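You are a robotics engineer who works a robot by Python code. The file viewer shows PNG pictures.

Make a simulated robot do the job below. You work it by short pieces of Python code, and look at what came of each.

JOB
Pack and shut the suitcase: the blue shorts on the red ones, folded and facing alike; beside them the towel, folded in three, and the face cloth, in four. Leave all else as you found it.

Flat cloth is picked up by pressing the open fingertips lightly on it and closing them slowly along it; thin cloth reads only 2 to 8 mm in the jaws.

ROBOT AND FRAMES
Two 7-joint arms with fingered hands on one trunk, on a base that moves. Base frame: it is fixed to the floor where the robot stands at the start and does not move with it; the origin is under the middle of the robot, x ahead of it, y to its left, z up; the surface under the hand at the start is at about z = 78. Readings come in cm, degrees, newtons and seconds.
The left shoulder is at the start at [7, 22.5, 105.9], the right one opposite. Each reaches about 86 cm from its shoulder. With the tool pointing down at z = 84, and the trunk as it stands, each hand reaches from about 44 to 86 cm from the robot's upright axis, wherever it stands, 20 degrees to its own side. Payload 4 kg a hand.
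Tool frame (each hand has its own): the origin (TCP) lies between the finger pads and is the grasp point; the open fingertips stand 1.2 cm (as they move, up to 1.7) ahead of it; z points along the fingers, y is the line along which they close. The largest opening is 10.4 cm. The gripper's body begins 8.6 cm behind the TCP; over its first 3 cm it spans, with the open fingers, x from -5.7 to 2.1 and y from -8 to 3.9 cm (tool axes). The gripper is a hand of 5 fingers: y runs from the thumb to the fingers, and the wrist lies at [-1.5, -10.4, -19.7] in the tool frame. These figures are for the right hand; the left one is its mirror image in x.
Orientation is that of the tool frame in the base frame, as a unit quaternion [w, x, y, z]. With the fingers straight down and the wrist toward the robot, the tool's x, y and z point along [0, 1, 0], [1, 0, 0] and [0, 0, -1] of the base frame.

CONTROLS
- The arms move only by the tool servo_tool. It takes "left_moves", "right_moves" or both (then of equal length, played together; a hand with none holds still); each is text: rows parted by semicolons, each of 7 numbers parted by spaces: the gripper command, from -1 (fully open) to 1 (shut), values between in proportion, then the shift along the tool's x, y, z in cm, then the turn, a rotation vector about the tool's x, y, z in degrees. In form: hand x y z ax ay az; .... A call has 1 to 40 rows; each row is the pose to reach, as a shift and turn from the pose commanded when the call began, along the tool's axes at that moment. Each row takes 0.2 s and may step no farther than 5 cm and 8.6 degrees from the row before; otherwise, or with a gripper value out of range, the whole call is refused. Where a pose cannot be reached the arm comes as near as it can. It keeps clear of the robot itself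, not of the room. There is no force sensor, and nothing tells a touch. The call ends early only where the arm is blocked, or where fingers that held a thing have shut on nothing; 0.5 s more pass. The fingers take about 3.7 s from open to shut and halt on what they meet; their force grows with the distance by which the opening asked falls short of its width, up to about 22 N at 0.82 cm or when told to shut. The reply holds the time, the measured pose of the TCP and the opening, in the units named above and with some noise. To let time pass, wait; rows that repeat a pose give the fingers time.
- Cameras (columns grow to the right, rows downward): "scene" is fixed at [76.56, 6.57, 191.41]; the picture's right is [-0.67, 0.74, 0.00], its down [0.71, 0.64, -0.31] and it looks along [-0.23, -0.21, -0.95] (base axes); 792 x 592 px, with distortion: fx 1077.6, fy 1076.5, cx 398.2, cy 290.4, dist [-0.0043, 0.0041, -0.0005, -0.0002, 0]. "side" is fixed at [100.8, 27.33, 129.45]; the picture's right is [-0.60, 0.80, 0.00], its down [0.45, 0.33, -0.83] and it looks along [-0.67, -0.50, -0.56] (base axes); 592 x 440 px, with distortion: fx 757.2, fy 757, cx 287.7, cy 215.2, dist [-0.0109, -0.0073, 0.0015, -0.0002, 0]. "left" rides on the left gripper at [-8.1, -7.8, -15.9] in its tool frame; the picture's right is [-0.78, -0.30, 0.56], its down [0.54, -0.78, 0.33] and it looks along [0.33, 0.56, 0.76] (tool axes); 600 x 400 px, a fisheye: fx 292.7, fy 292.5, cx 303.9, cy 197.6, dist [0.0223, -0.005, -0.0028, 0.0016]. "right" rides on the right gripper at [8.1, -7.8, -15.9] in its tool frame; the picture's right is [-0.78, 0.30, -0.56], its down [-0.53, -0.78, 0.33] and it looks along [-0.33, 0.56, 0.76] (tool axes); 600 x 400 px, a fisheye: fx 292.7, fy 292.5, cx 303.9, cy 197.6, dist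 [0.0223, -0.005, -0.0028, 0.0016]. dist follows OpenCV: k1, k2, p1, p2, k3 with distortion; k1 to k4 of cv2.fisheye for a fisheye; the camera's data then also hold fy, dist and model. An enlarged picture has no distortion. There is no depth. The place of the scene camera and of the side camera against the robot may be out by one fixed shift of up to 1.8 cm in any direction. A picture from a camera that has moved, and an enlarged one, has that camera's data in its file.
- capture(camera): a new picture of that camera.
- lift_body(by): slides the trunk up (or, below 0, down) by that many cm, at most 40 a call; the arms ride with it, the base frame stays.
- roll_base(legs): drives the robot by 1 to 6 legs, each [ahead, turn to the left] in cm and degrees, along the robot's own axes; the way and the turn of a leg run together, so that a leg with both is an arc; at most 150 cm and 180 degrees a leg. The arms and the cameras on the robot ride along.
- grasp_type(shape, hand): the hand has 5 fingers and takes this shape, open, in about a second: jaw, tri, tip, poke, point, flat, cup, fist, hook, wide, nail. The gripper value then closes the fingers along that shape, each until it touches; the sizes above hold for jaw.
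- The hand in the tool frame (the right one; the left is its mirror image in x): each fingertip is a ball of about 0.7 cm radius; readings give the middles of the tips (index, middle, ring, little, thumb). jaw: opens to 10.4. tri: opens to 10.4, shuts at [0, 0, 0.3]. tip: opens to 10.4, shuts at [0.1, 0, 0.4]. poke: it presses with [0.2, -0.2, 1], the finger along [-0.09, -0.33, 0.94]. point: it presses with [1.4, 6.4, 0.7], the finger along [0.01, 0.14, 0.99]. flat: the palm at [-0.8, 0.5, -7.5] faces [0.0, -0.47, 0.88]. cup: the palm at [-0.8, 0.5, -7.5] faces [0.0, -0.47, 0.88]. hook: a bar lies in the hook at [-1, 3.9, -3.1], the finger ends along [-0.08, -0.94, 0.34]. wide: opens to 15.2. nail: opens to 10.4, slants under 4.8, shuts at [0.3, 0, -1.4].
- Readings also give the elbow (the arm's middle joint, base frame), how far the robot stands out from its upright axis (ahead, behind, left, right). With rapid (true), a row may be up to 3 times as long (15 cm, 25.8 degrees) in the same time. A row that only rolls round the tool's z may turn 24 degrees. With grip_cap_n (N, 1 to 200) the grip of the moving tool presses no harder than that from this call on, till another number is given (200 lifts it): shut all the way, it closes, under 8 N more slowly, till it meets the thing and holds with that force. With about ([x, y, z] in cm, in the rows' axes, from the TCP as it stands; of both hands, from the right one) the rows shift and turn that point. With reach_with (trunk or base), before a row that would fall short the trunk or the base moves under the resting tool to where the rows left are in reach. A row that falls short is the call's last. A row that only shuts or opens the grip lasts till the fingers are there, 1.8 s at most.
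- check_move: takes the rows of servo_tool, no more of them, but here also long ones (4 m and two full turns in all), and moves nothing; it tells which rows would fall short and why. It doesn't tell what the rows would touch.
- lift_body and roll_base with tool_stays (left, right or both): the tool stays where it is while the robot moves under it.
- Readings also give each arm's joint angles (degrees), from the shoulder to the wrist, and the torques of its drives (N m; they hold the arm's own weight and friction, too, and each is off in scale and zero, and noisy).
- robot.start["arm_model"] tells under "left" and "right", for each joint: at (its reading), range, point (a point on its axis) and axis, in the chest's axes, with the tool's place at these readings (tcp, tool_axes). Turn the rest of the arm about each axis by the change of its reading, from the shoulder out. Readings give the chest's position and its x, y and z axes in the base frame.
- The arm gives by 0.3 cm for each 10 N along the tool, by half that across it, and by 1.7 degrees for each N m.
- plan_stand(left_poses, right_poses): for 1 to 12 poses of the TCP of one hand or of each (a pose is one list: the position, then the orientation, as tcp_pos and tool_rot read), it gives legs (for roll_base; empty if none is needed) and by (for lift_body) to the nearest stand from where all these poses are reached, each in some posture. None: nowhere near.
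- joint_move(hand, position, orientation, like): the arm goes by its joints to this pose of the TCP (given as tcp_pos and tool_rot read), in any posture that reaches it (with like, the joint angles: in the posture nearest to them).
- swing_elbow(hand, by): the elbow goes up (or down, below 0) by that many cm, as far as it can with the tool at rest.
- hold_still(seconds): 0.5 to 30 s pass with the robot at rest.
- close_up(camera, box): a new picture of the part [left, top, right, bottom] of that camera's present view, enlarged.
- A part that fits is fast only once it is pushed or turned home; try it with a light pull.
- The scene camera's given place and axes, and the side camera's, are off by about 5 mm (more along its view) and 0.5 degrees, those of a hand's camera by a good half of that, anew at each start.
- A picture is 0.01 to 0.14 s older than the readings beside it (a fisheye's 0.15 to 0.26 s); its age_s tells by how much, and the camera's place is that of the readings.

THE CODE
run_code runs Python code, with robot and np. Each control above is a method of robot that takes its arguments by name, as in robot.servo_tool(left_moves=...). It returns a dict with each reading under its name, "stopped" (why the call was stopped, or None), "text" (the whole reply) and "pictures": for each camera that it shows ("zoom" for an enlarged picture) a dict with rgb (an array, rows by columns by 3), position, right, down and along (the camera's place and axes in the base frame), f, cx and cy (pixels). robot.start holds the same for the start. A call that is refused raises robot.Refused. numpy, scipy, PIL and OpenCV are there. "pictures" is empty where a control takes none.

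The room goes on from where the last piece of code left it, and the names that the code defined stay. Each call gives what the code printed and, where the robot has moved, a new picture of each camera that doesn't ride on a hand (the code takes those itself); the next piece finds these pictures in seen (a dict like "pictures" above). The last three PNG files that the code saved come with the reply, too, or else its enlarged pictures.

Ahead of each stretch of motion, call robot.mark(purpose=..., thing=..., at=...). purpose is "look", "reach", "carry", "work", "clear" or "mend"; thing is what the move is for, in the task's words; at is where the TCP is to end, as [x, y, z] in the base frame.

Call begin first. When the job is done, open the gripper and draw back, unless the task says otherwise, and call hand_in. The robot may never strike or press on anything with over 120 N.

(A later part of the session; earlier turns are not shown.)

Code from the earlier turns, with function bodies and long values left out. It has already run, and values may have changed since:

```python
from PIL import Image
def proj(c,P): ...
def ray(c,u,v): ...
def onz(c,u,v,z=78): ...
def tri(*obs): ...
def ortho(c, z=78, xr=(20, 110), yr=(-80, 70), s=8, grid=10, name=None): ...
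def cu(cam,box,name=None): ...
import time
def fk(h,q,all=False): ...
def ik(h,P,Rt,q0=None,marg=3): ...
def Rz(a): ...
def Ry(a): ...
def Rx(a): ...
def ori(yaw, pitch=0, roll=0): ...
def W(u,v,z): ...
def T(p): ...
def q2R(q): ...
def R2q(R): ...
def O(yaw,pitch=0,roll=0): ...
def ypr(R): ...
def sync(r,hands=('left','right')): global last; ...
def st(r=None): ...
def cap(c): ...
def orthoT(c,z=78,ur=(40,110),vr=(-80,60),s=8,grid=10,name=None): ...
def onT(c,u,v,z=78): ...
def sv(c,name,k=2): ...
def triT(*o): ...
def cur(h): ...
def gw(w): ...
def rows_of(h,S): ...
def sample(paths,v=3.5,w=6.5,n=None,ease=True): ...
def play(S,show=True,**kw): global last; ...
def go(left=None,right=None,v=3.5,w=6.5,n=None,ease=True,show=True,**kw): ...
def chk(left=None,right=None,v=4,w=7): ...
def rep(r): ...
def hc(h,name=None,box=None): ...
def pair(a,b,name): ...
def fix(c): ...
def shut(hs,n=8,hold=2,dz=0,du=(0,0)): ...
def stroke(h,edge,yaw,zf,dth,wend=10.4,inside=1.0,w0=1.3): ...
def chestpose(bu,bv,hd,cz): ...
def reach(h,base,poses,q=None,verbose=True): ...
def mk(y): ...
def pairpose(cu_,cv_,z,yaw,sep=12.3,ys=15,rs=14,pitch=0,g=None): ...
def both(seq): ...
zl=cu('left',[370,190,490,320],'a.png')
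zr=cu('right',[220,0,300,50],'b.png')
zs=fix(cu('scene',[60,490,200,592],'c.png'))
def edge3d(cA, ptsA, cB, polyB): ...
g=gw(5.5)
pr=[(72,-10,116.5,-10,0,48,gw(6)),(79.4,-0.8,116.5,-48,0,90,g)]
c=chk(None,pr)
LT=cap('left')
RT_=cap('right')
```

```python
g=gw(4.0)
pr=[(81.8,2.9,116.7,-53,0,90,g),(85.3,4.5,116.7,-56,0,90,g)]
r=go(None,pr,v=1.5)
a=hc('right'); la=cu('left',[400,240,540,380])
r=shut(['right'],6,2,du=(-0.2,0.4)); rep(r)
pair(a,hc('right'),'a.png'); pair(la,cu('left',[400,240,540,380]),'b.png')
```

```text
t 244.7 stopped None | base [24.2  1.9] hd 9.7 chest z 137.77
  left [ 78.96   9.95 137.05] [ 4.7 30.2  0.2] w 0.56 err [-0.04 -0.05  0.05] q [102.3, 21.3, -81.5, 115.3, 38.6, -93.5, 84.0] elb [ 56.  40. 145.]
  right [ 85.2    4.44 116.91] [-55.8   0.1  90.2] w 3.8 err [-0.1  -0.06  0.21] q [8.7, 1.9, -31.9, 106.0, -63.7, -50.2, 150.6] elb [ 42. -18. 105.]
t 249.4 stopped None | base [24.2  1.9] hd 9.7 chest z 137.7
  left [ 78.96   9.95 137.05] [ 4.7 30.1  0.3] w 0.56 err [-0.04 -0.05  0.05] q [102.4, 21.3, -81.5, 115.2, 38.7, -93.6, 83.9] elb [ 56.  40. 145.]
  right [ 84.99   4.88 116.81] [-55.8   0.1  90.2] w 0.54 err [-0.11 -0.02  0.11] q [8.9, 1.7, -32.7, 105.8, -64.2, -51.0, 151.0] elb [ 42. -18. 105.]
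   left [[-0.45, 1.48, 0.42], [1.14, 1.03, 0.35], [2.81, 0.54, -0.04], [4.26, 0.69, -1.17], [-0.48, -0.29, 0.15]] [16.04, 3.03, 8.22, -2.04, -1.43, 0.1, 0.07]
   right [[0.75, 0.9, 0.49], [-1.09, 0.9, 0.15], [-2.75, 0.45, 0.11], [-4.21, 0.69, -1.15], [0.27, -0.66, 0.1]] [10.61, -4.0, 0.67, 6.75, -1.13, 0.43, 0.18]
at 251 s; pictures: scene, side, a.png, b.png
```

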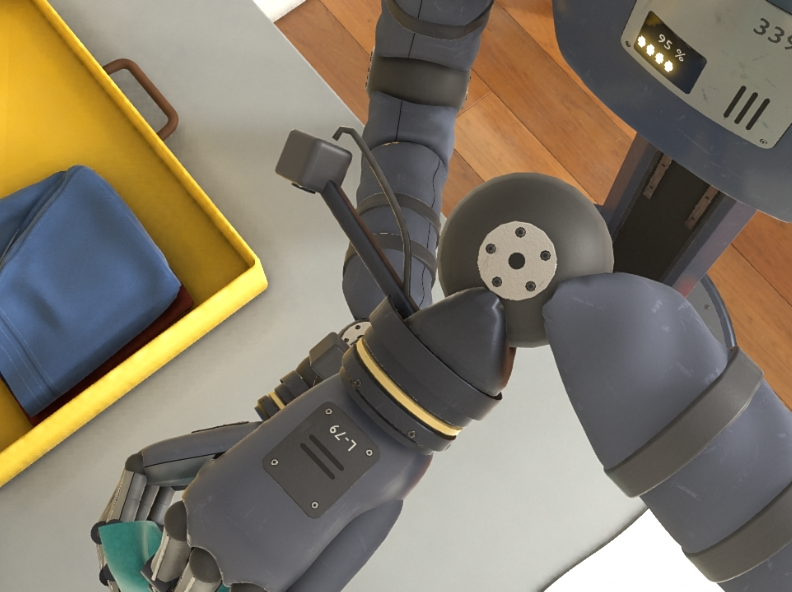

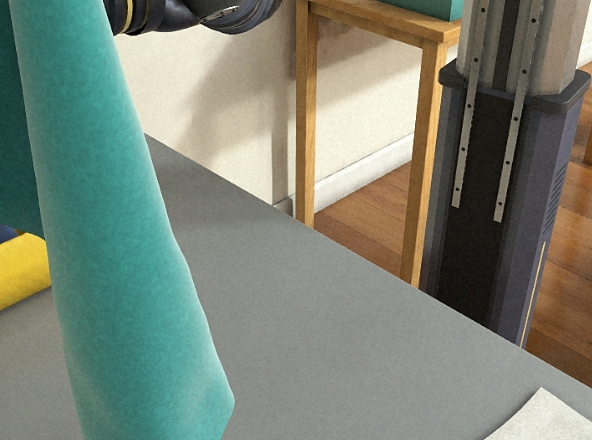

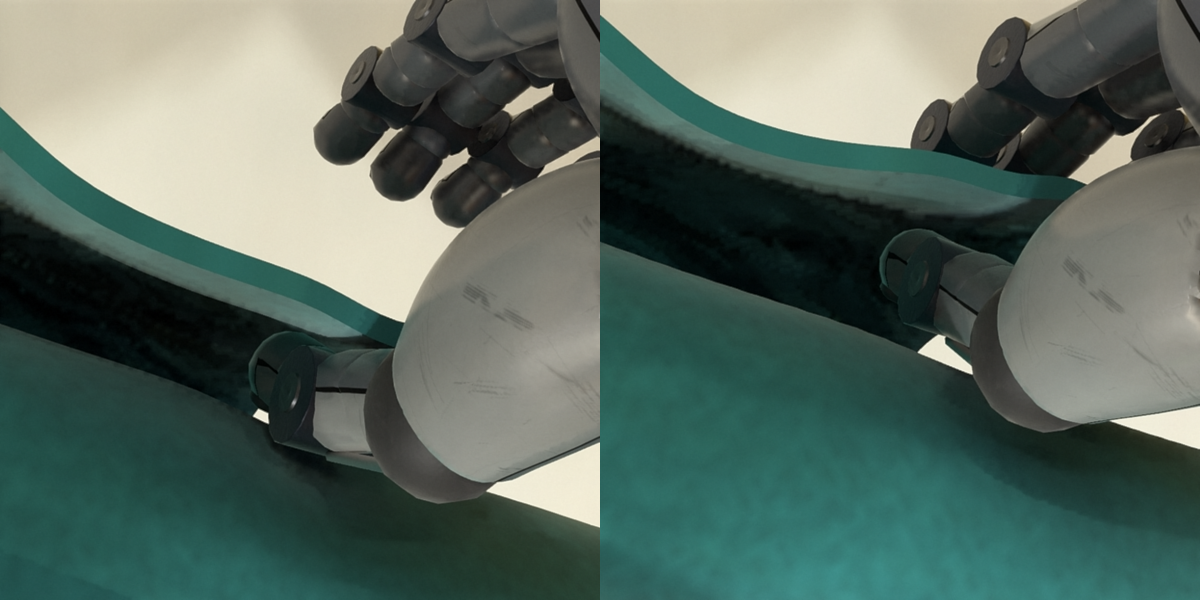

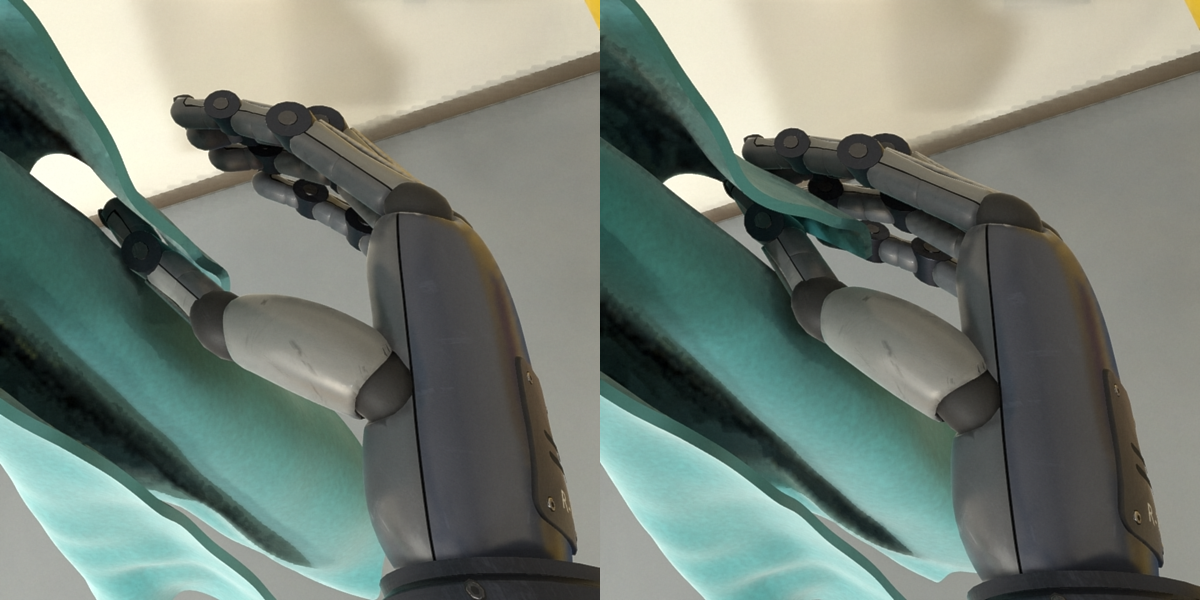

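```python
robot.mark(purpose='work',thing='towel',at=W(78,-15.8,133.5).round(1).tolist())
pl=[(79,9,134.5,0,30,0),(78.5,7.5,132.5,-6,30,0),(78,6,131,-10,30,0)]
pr=[(83,-5,118.5,-38,8,62),(80,-13,125,-14,18,32),(78,-15.8,133.3,10,30,0)]
c=chk(pl,pr)
if 'every row' in c['text']: r=go(pl,pr,v=2.5,w=7); rep(r)
LT=cap('left');RT_=cap('right');sv(LT,'b.png');sv(RT_,'c.png')
```

```text
15 rows: every row is in reach
left fingertips at the last pose, as now bent (base frame): [[79.2, -6.8, 131.3], [79.3, -5.2, 131.2], [79.2, -3.4, 131.3], [79.3, -1.8, 132.5], [77.6, -6.3, 130.8]]
right fingertips at the last pose, as now bent (base frame): [[75.5, -26.9, 133.5], [75.5, -28.5, 133.6], [75.0, -30.2, 133.5], [74.6, -31.7, 134.8], [74.1, -27.4, 133.0]]
t 254.6 stopped None | base [24.2  1.9] hd 9.7 chest z 137.77
  left [ 77.95   5.99 131.07] [-10.   29.8   0. ] w 0.52 err [-0.05 -0.01  0.07] q [95.3, 23.5, -85.2, 119.7, 31.9, -79.6, 81.5] elb [ 56.  42. 141.]
  right [ 77.84 -15.82 133.44] [ 9.6 30.   0.3] w 0.28 err [-0.16 -0.02  0.14] q [51.0, 66.5, -26.8, 140.1, 42.0, -82.9, 55.7] elb [ 52. -47. 130.]
   left [[-0.45, 1.48, 0.42], [1.11, 0.85, 0.22], [2.81, 0.54, -0.04], [4.26, 0.69, -1.17], [-0.48, -0.29, 0.15]] [15.33, 2.43, 8.59, -1.51, -1.3, 0.12, 0.01]
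   right [[0.75, 0.9, 0.49], [-1.08, 0.61, 0.3], [-2.68, 0.28, 0.09], [-4.33, 0.53, -1.17], [0.39, -0.67, 0.01]] [10.26, 7.57, 4.76, -0.8, -1.31, 0.49, 0.23]
at 255 s; pictures: scene, side, b.png, c.png
```

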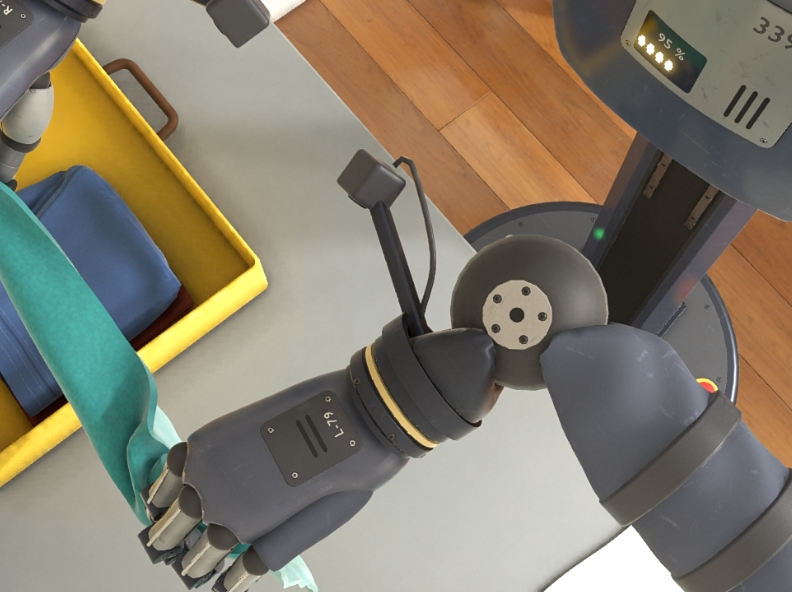

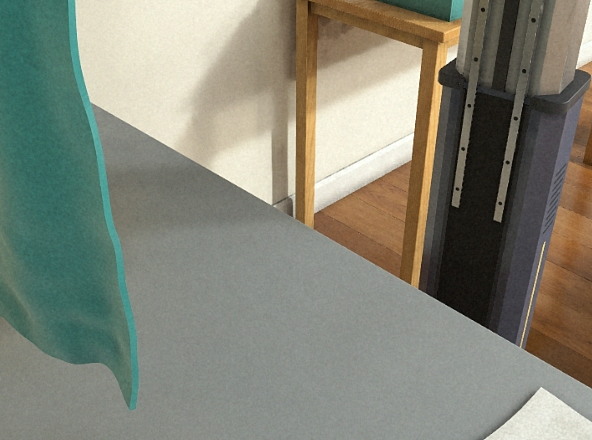

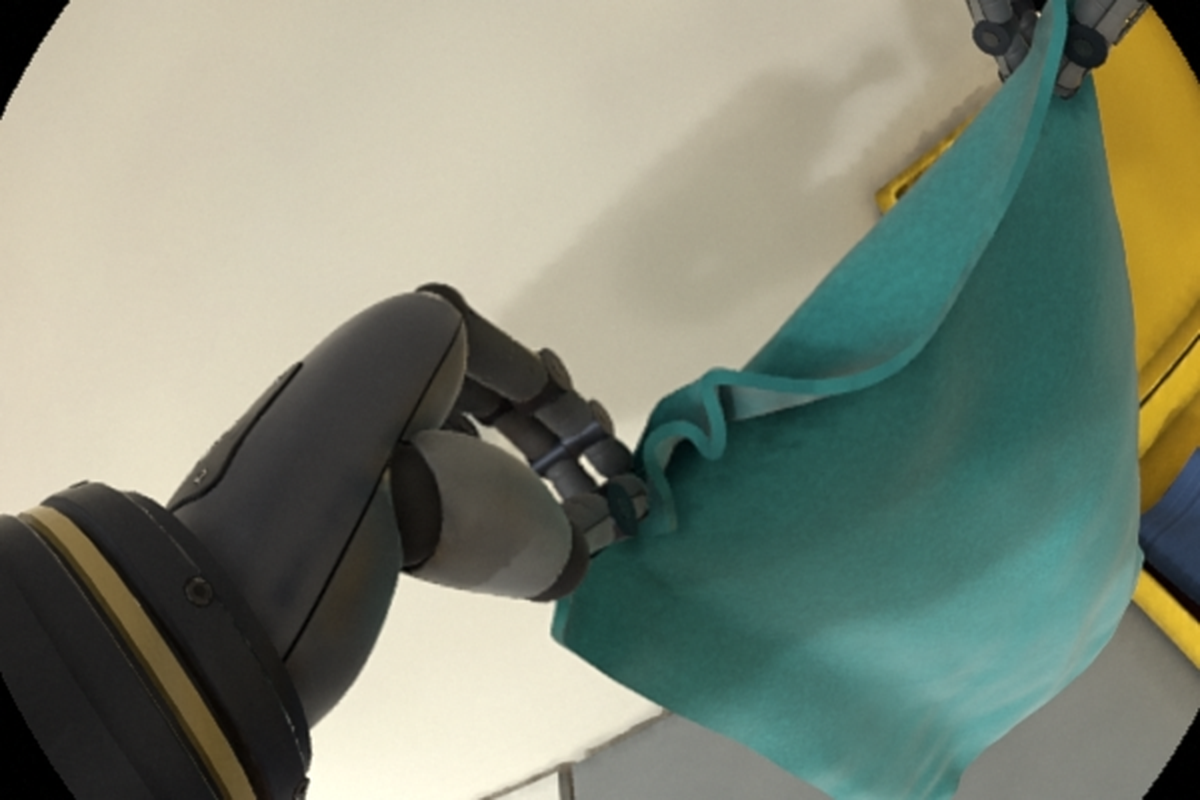

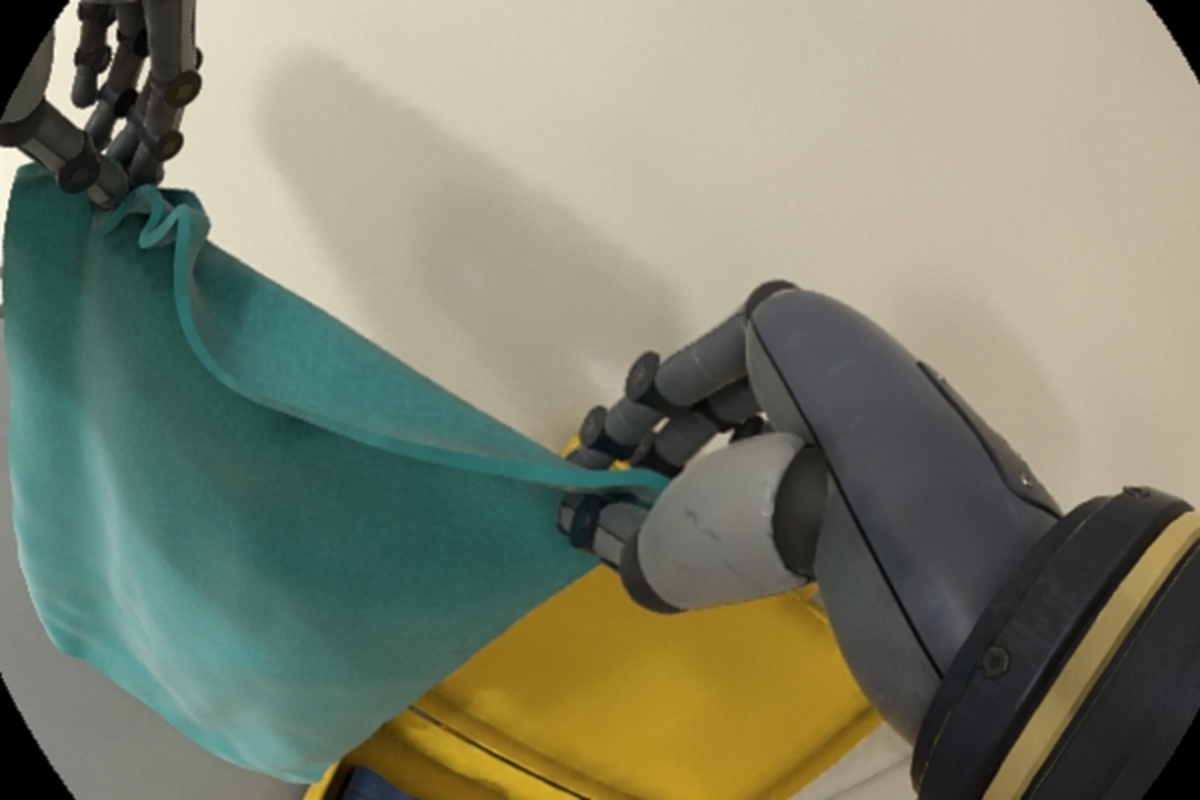

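```python
zr=cu('right',[10,280,230,400],'a.png'); zl=cu('left',[440,220,600,400],'b.png'); sd=fix(seen['side']); sc=fix(seen['scene'])
print('BL',triT((sd,133,408),(RT_,62/2,652/2)),triT((sd,133,408),(sc,316,590)))
print('BR',triT((LT,1143/2,562/2),(RT_,320/2,783/2)))
print('top kink',triT((LT,712/2,457/2),(RT_,145/2,243/2)),triT((LT,715/2,375/2),(RT_,185/2,212/2)),triT((LT,915/2,352/2),(RT_,235/2,385/2)))
print('TL shoulder',triT((LT,552/2,637/2),(RT_,18/2,168/2)))
```

```text
BL (array([76.33,  6.87, 87.04]), array([0.67, 0.67])) (array([76.79,  9.74, 89.83]), array([0.27, 0.27]))
BR (array([ 80.62, -18.17,  92.56]), array([0.43, 0.43]))
top kink (array([ 76.69,   2.39, 130.99]), array([0.12, 0.12])) (array([ 76.32,   0.76, 133.37]), array([0.1, 0.1])) (array([ 75.1 ,  -4.2 , 130.52]), array([0.13, 0.13]))
TL shoulder (array([ 75.53,  10.17, 129.81]), array([0.01, 0.01]))
at 258 s; pictures: a.png, b.png
```

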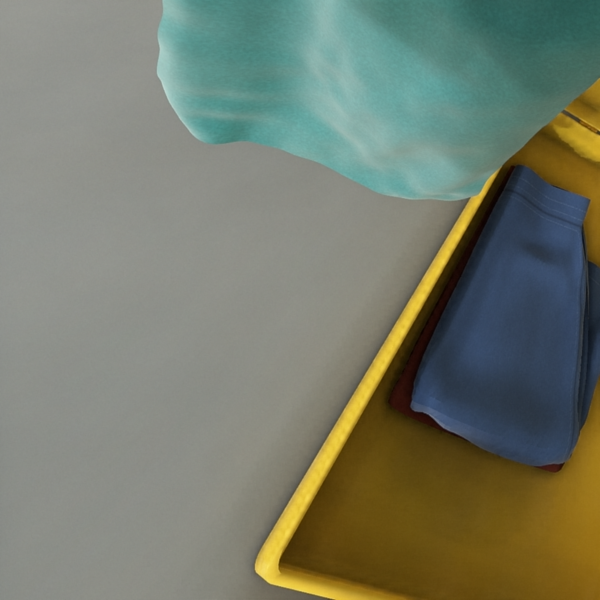

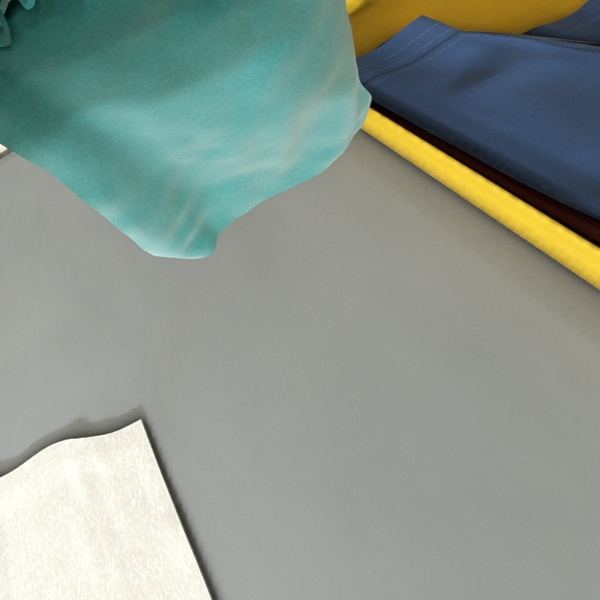

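```python
def tw(u,zr,pitch=30,vr=-67.4,dz=-2.3,du=0,g=None):
    return (u+du,vr+21.8,zr+dz,-10,pitch,0,g),(u,vr,zr,10,pitch,0,g)
def tws(seq):
    P=[tw(*s) if not isinstance(s,dict) else tw(**s) for s in seq]; return [p[0] for p in P],[p[1] for p in P]
pl,pr=tws([(92,123),(78,106.5),(94,91.5),(85,87.5)])
for base in [(27,-20,-15,126)]:
    reach('left',base,[p[:6] for p in pl]);reach('right',base,[p[:6] for p in pr])
robot.mark(purpose='carry',thing='towel',at=W(92,-67.4,123).round(1).tolist())
r=robot.roll_base(legs=[[0,-92],[22,0],[0,67]]); sync(r); st()
pl,pr=tws([(90.5,132.5)])
c=chk(pl,pr)
```

```text
[ 92.  -45.6 120.7 -10.   30.    0. ] e 0.0 [ 97.   1. -87.  74.  30. -81.  81.] elb [ 71. -10. 130.]
   [ 78.  -45.6 104.2 -10.   30.    0. ] e 0.0 [  82.   -3. -100.   94.   16.  -99.  104.] elb [ 70. -12. 121.]
   [ 94.  -45.6  89.2 -10.   30.    0. ] e 0.0 [  70.   -8. -108.   49.    7.  -60.  106.] elb [ 67. -14. 114.]
   [ 85.  -45.6  85.2 -10.   30.    0. ] e 0.0 [  65.   -7. -111.   62.    2.  -74.  113.] elb [ 66. -13. 111.]
   [ 92.  -67.4 123.   10.   30.    0. ] e 0.0 [ 69.  37. -27.  70.  66. -60. -14.] elb [ 48. -69. 118.]
   [ 78.  -67.4 106.5  10.   30.    0. ] e 0.0 [ 23.  56. -13. 102.  71. -42. -10.] elb [ 30. -72. 110.]
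   [ 94.  -67.4  91.5  10.   30.    0. ] e 0.0 [ 45.  25. -22.  48.  81. -34. -54.] elb [ 46. -62. 106.]
   [ 85.  -67.4  87.5  10.   30.    0. ] e 0.0 [ 26.  34. -18.  69.  81. -31. -49.] elb [ 37. -64. 102.]
t 266.7 stopped None | base [ 26.9 -20.2] hd -14.6 chest z 137.77
  left [ 77.56 -38.1  131.06] [-34.   29.9   0.1] w 0.48 err [0. 0. 0.] q [95.1, 23.4, -85.0, 119.5, 31.8, -79.7, 81.3] elb [ 72.   3. 141.]
  right [ 68.56 -57.95 133.43] [-14.2  29.9  -0.1] w 0.06 err [0. 0. 0.] q [51.2, 66.4, -26.9, 140.0, 42.0, -83.2, 55.3] elb [ 32. -75. 130.]
6 rows: every row is in reach
left fingertips at the last pose, as now bent (base frame): [[83.7, -59.6, 130.5], [83.4, -57.9, 130.3], [83.7, -56.2, 130.4], [83.9, -54.7, 131.6], [82.3, -59.4, 130.2]]
right fingertips at the last pose, as now bent (base frame): [[80.3, -79.7, 132.6], [79.8, -81.4, 132.6], [79.5, -83.1, 132.5], [79.0, -84.7, 133.7], [79.0, -80.1, 132.1]]
at 267 s; pictures: scene, side
```

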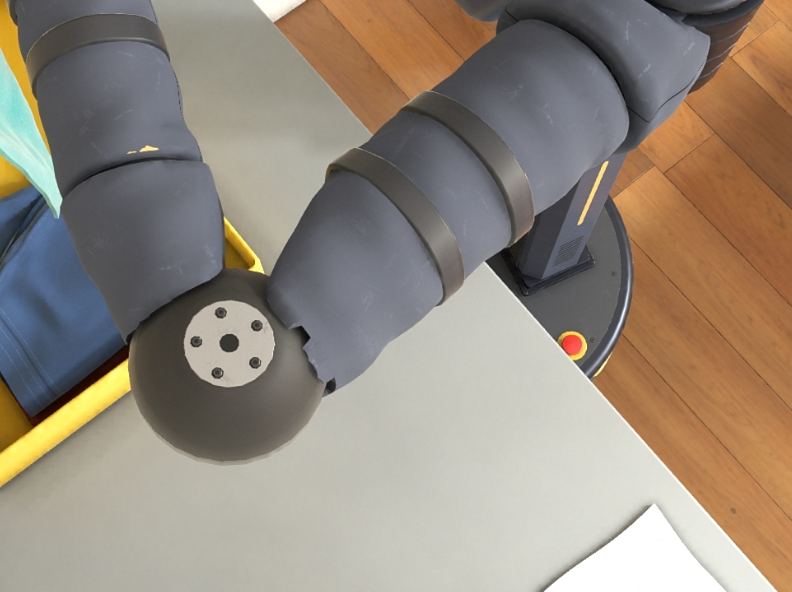

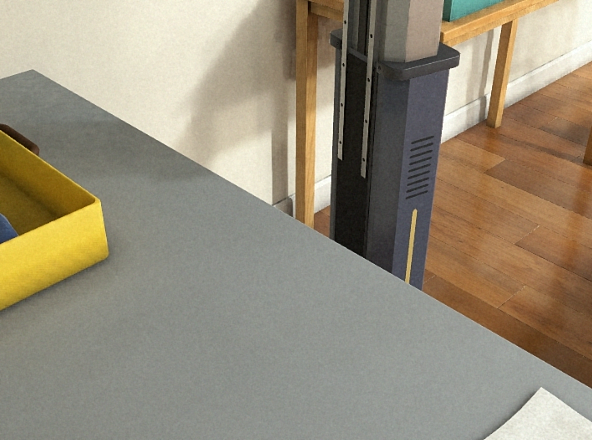

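```python
st()
ps=cap('scene'); pd=cap('side')
sv(ps,'a.png'); sv(pd,'b.png')
```

```text
t 266.7 stopped None | base [ 26.9 -20.2] hd -14.6 chest z 137.77
  left [ 77.56 -38.1  131.06] [-34.   29.9   0.1] w 0.48 err [0. 0. 0.] q [95.1, 23.4, -85.0, 119.5, 31.8, -79.7, 81.3] elb [ 72.   3. 141.]
  right [ 68.56 -57.95 133.43] [-14.2  29.9  -0.1] w 0.06 err [0. 0. 0.] q [51.2, 66.4, -26.9, 140.0, 42.0, -83.2, 55.3] elb [ 32. -75. 130.]
at 270 s; pictures: a.png, b.png
```

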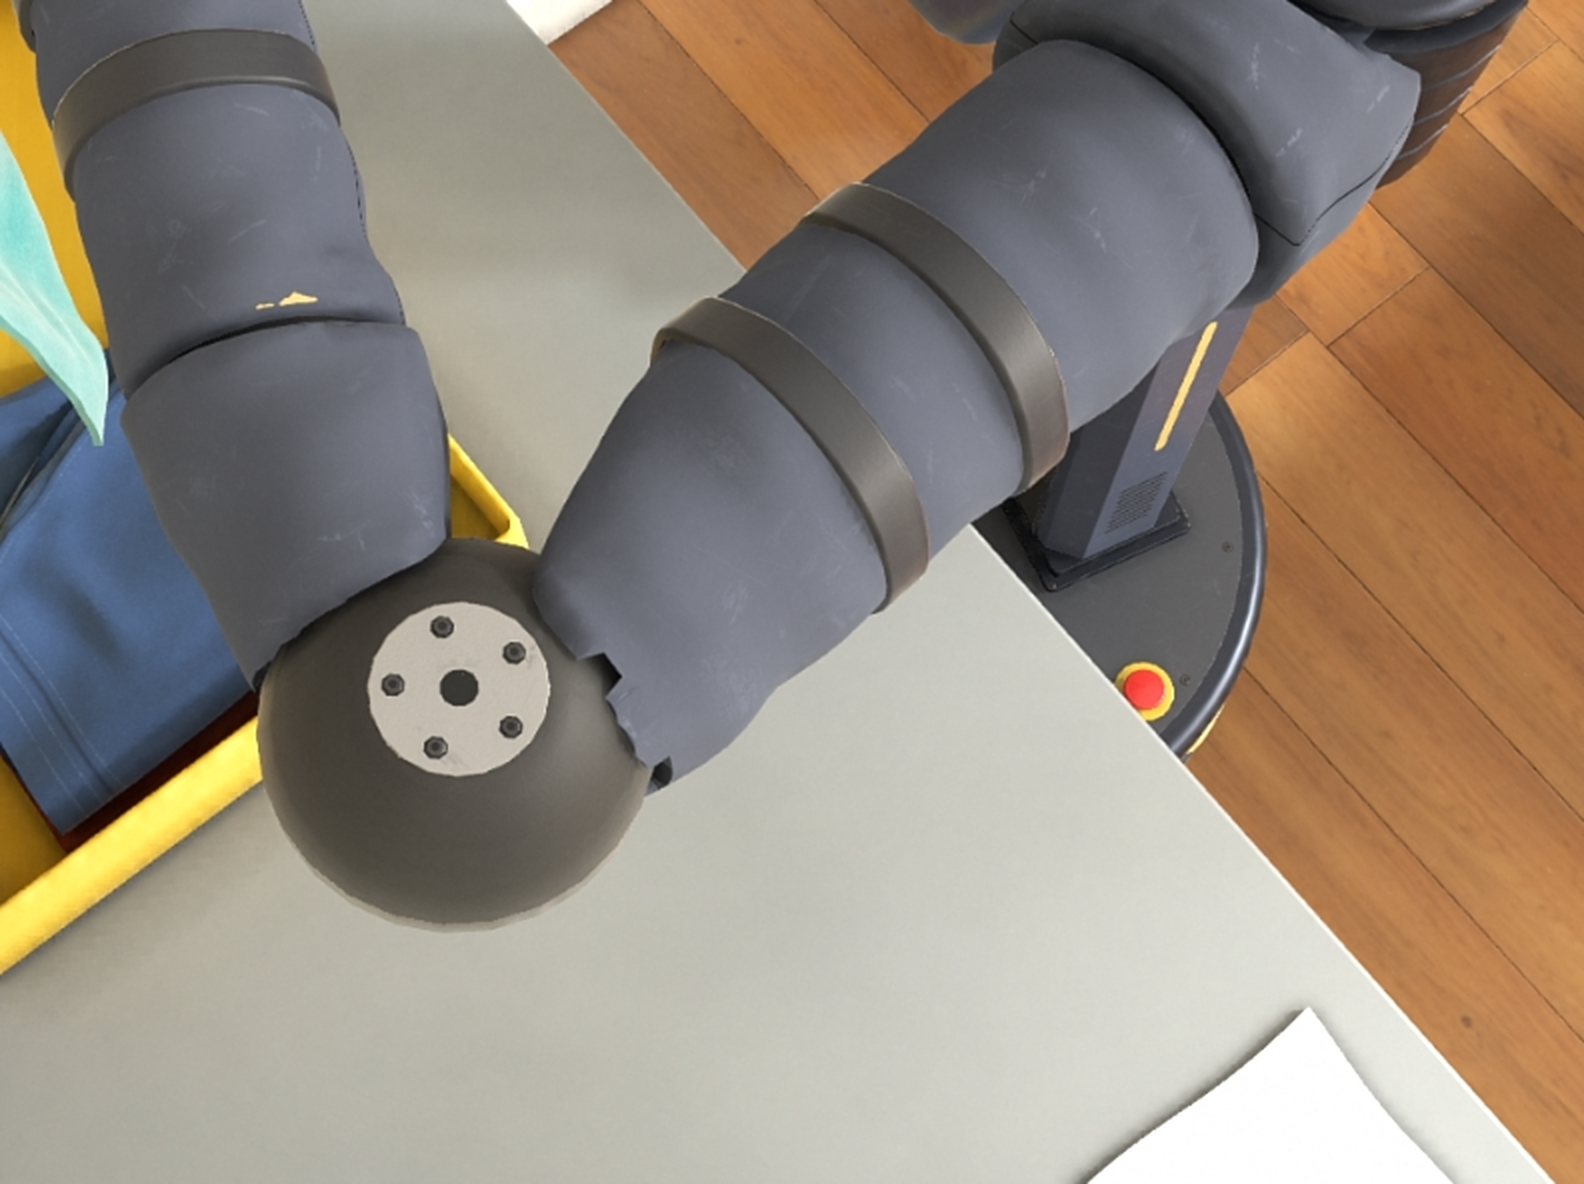

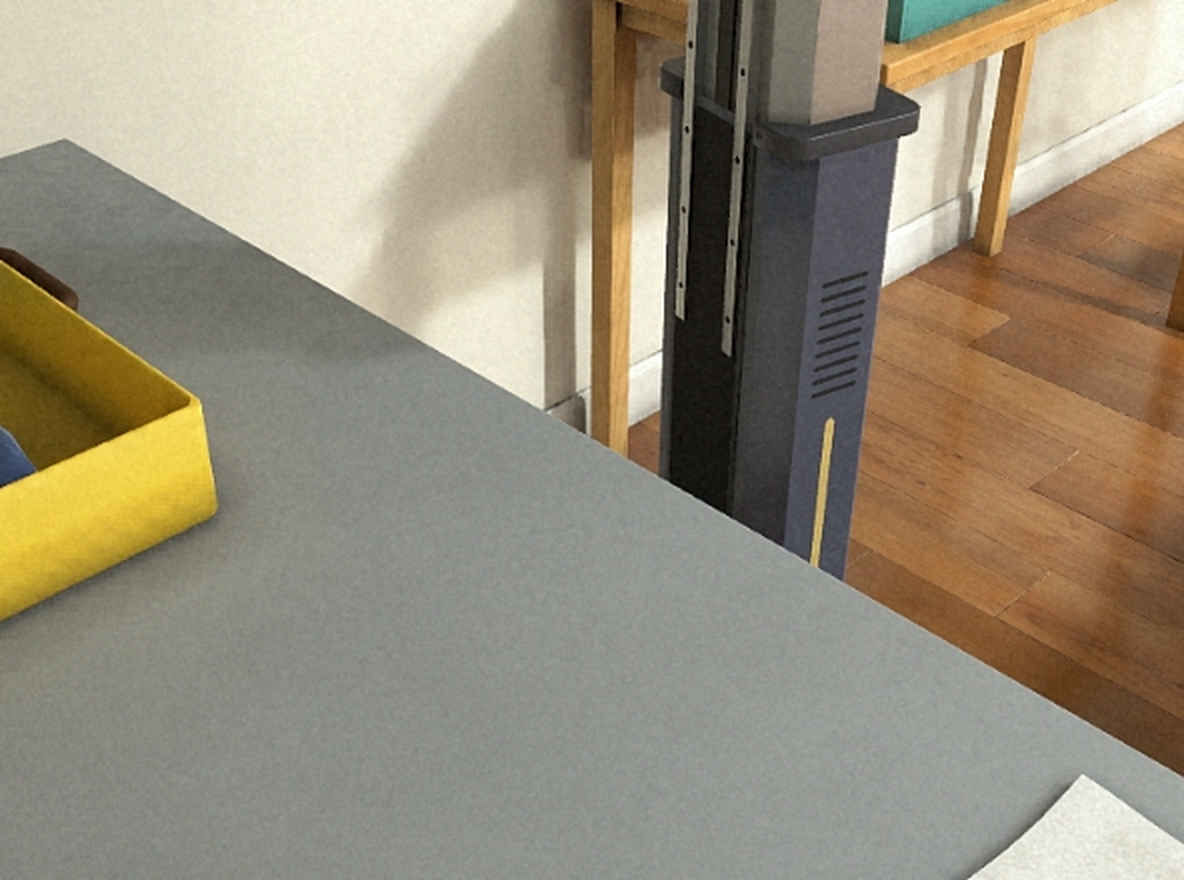

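```python
pl_=cap('left'); pr_=cap('right')
sv(pl_,'a.png'); sv(pr_,'b.png')
```

```text
at 271 s; pictures: a.png, b.png
```

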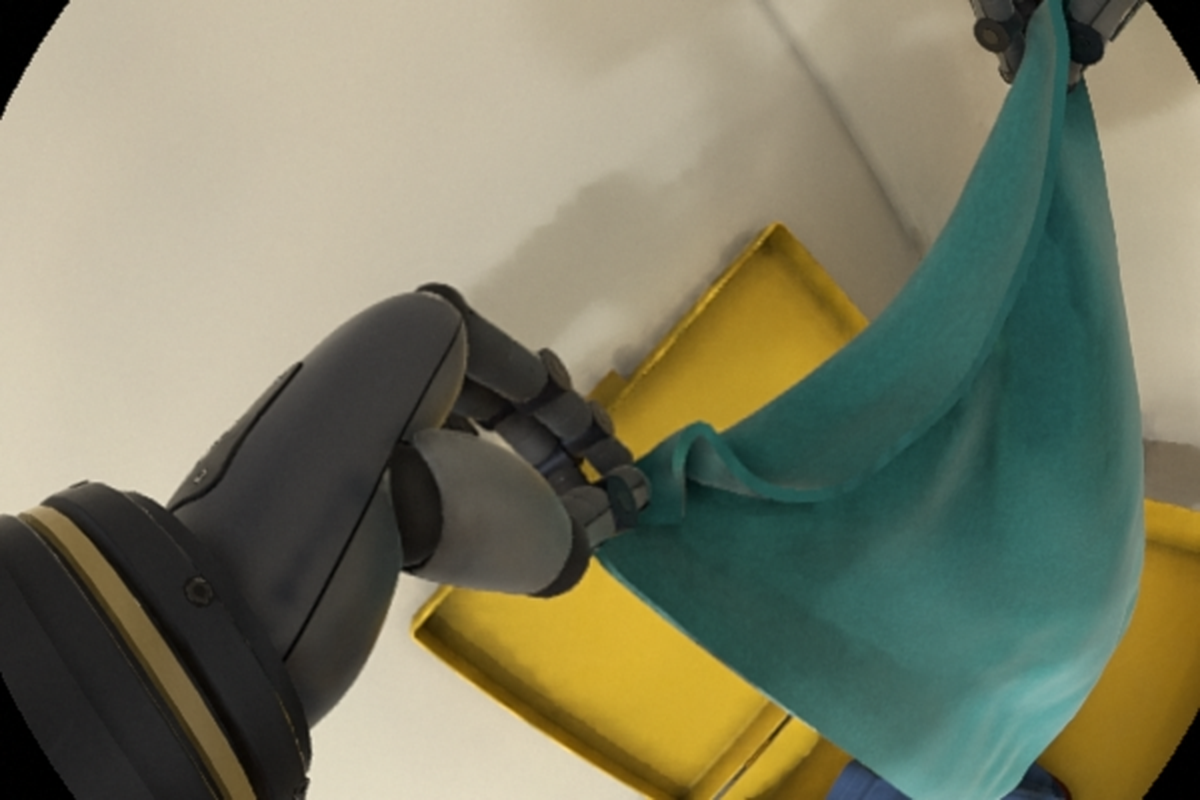

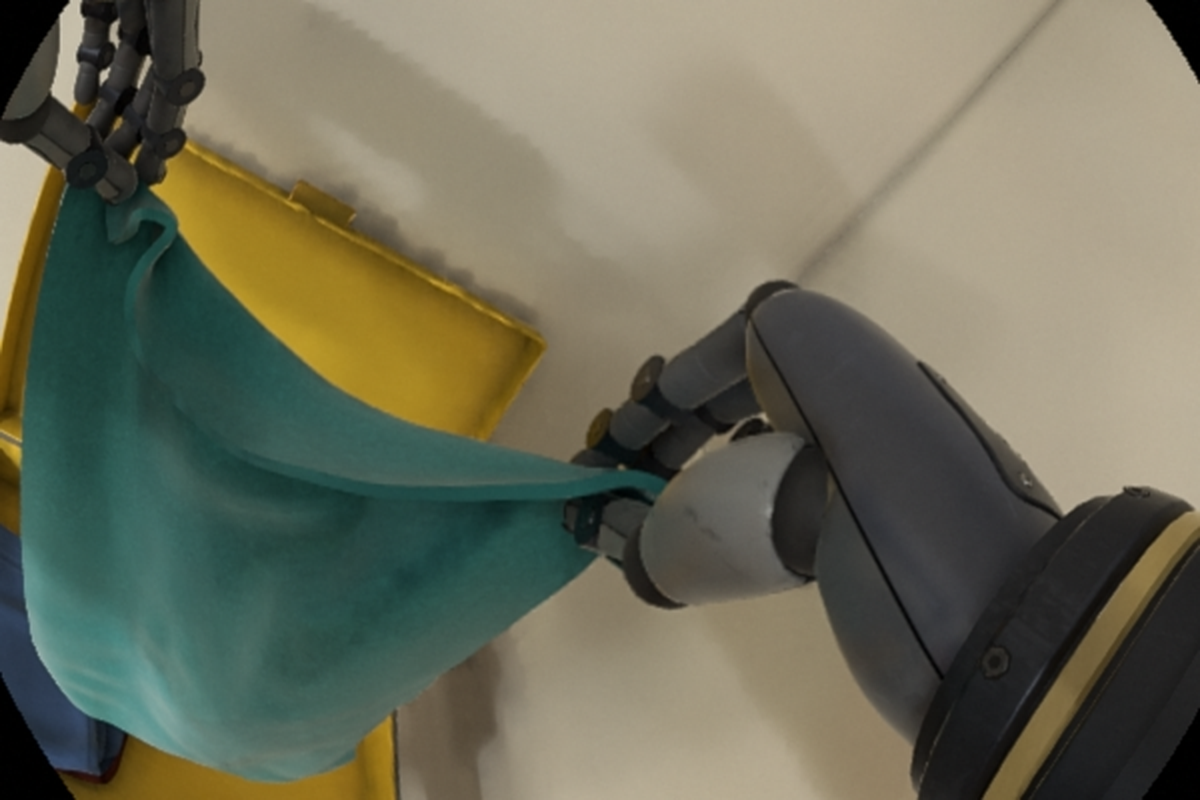

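```python
robot.mark(purpose='carry',thing='towel',at=W(90.5,-67.4,132.5).round(1).tolist())
pl,pr=tws([(90.5,132.5)])
r=go(pl,pr,v=3.0)
import time; time.sleep(0.6)
pl_=cap('left'); pr_=cap('right')
sv(pl_,'a.png'); sv(pr_,'b.png')
```

```text
t 273.5 stopped None | base [ 26.9 -20.2] hd -14.6 chest z 137.74
  left [ 90.51 -45.69 130.18] [-10.2  30.   -0.2] w 0.32 err [ 0.01 -0.09 -0.02] q [94.3, 0.6, -87.9, 76.8, 27.5, -82.4, 83.6] elb [ 71. -10. 140.]
  right [ 90.48 -67.49 132.48] [ 9.8 30.   0.2] w 0.06 err [-0.02 -0.09 -0.02] q [66.3, 43.8, -34.1, 75.6, 70.8, -54.5, -10.1] elb [ 45. -71. 129.]
at 275 s; pictures: scene, side, a.png, b.png
```

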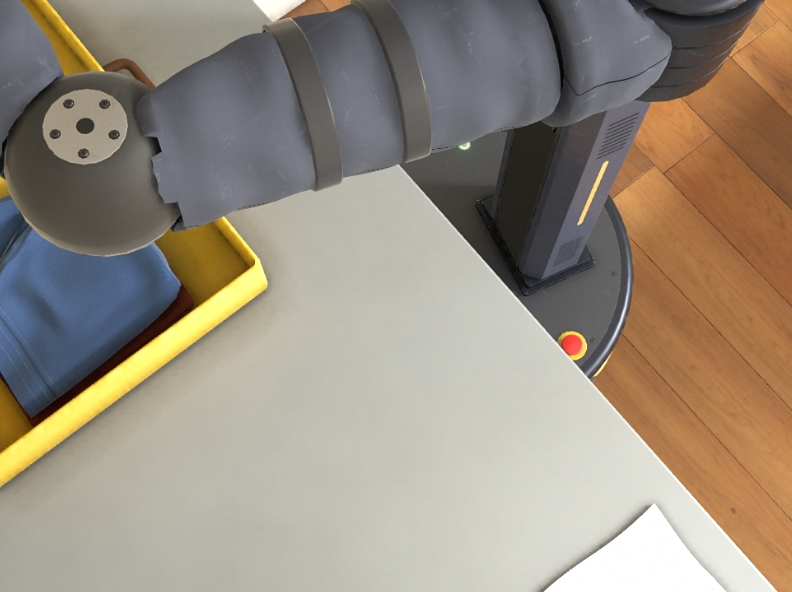

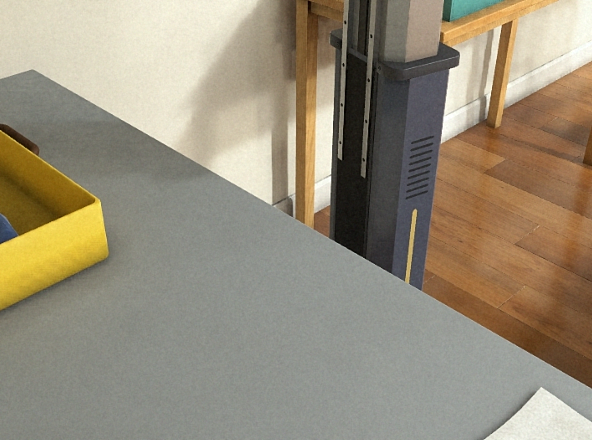

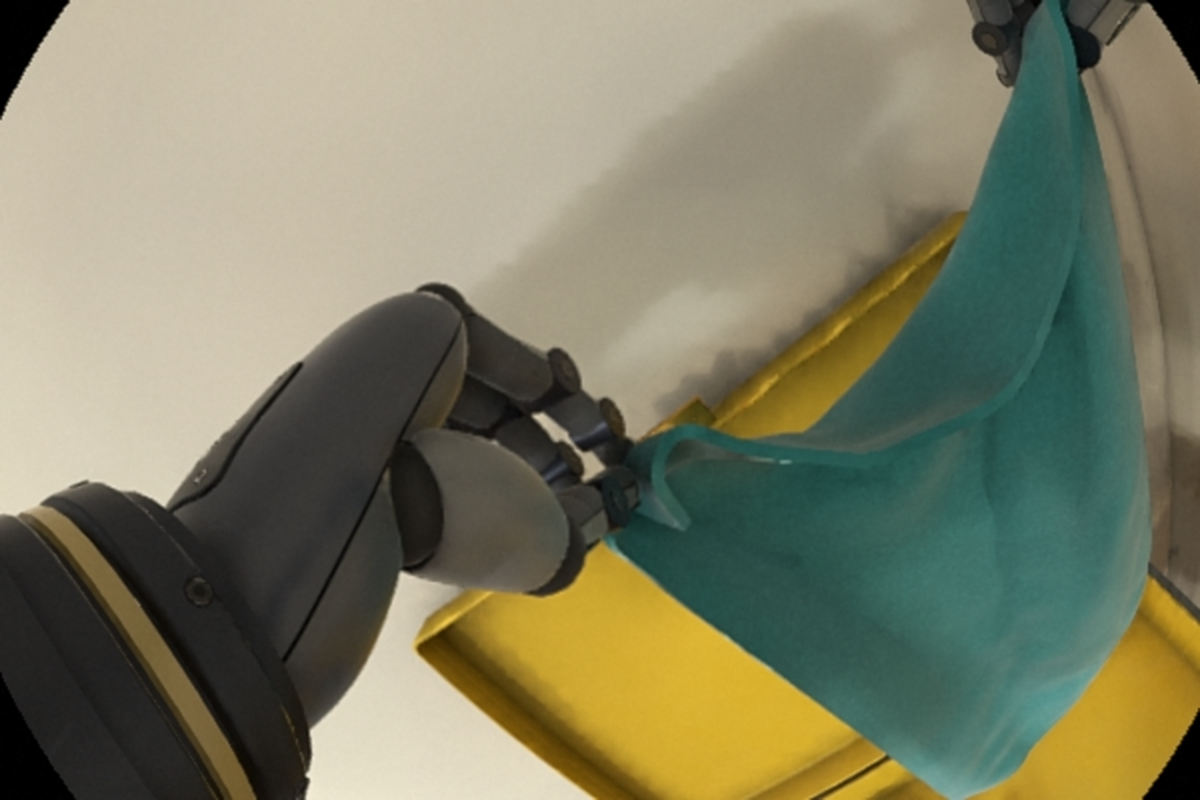

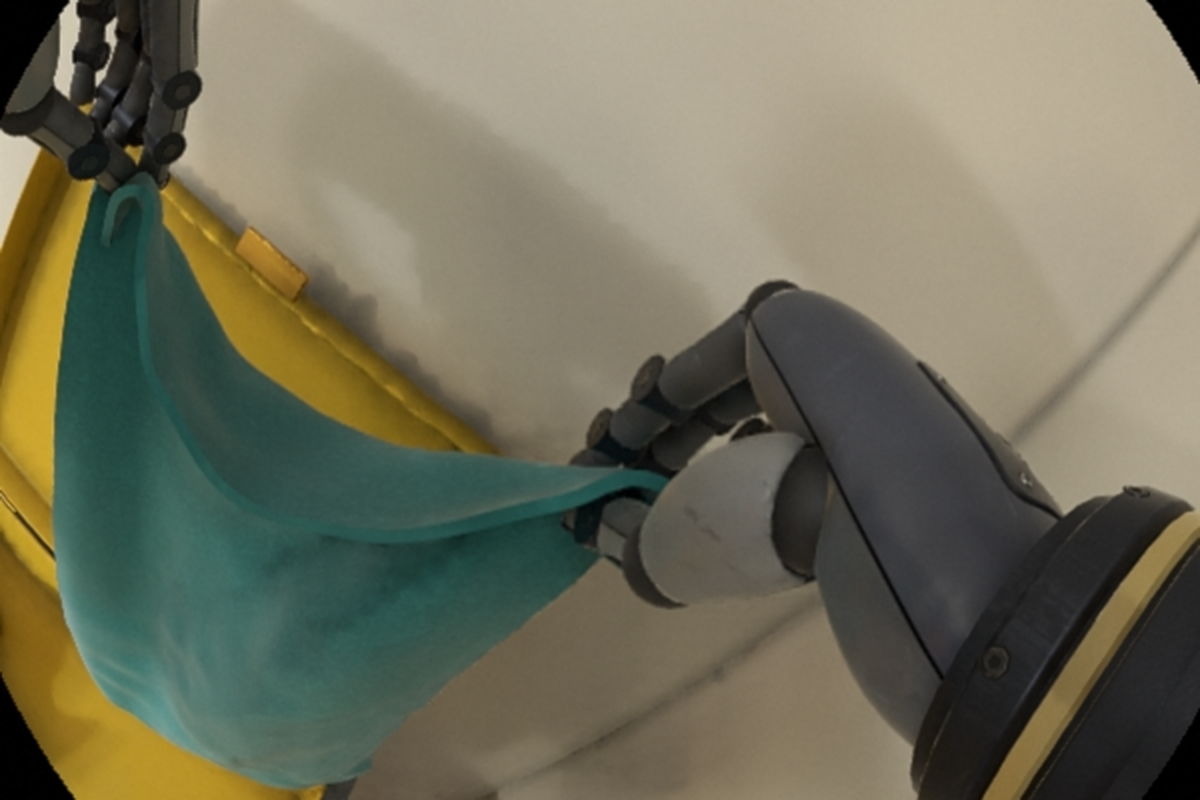

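```python
a=cu('left',[270,190,370,290]); b=cu('right',[20,50,120,150])
print(a['rgb'].shape,b['rgb'].shape)
pair(a,b,'a.png')
a2=cu('left',[420,280,600,400]); b2=cu('right',[20,280,200,400])
pair(a2,b2,'b.png')
for nm,p,pts in [('L',pl_,[(480,399),(510,385),(516,372)]),('R',pr_,[(186,383),(150,394),(55,352),(110,385)])]:
    for x,y in pts: print(nm,x,y,onT(p,x,y,89.2).round(1))
```

```text
(600, 600, 3) (600, 600, 3)
L 480 399 [ 88.4 -46.9  89.2]
L 510 385 [ 87.4 -52.   89.2]
L 516 372 [ 88.7 -53.9  89.2]
R 186 383 [ 97.9 -74.1  89.2]
R 150 394 [ 92.2 -69.1  89.2]
R 55 352 [ 88.1 -52.2  89.2]
R 110 385 [ 89.5 -62.6  89.2]
at 278 s; pictures: a.png, b.png
```

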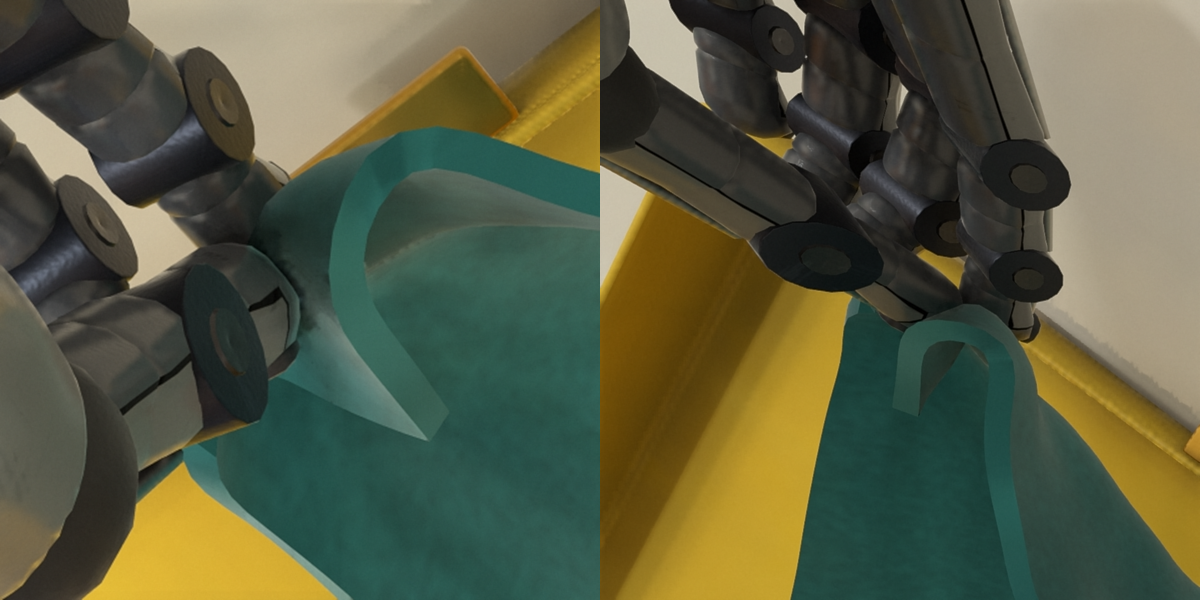

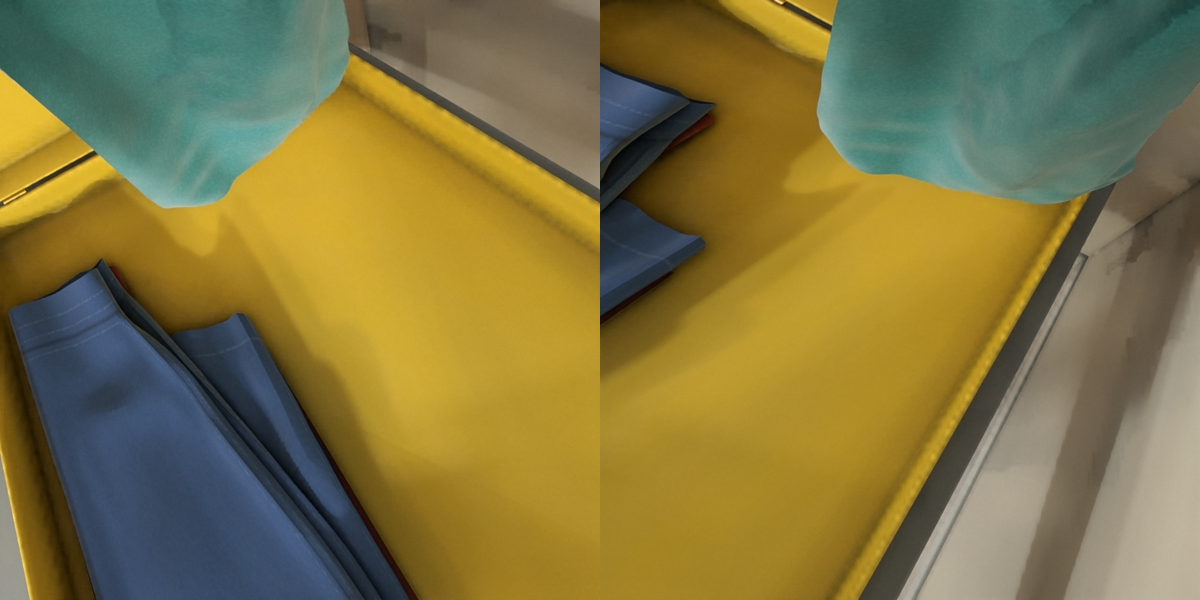

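```python
a2=cu('left',[400,250,600,400]); b2=cu('right',[10,260,220,400])
print(a2['rgb'].shape,b2['rgb'].shape)
from PIL import ImageDraw
def projT(p,P):
    d=W(*P)-np.array(p['position']); x=d@np.array(p['right']); y=d@np.array(p['down']); z=d@np.array(p['along'])
    return p['cx']+p['f']*x/z, p['cy']+p['f']*y/z
def overlay(p,lines,name,k=2):
    im=Image.fromarray(p['rgb']).resize((p['rgb'].shape[1]*k,p['rgb'].shape[0]*k),Image.LANCZOS); d=ImageDraw.Draw(im)
    for col,L in lines:
        pts=[tuple(np.array(projT(p,P))*k) for P in L]
        d.line(pts,fill=col,width=1)
    im.save(name)
L=[('red',[(90.5,-41.4,z) for z in np.linspace(125,89.2,20)]+[(90.5,v,89.2) for v in np.linspace(-41.4,-70.1,20)]+[(90.5,-70.1,z) for z in np.linspace(89.2,125,20)]),
   ('white',[(95.5,-30,85.8),(95.5,-70.8,85.8),(70,-70.8,85.8)])]
overlay(a2,L,'a.png'); overlay(b2,L,'b.png')
print(T(a2['position']),T(b2['position']))
```

```text
(600, 600, 3) (600, 600, 3)
[ 74.50802907 -50.97639457 140.21      ] [ 74.6010021  -62.02950979 142.34      ]
at 278 s; pictures: a.png, b.png
```

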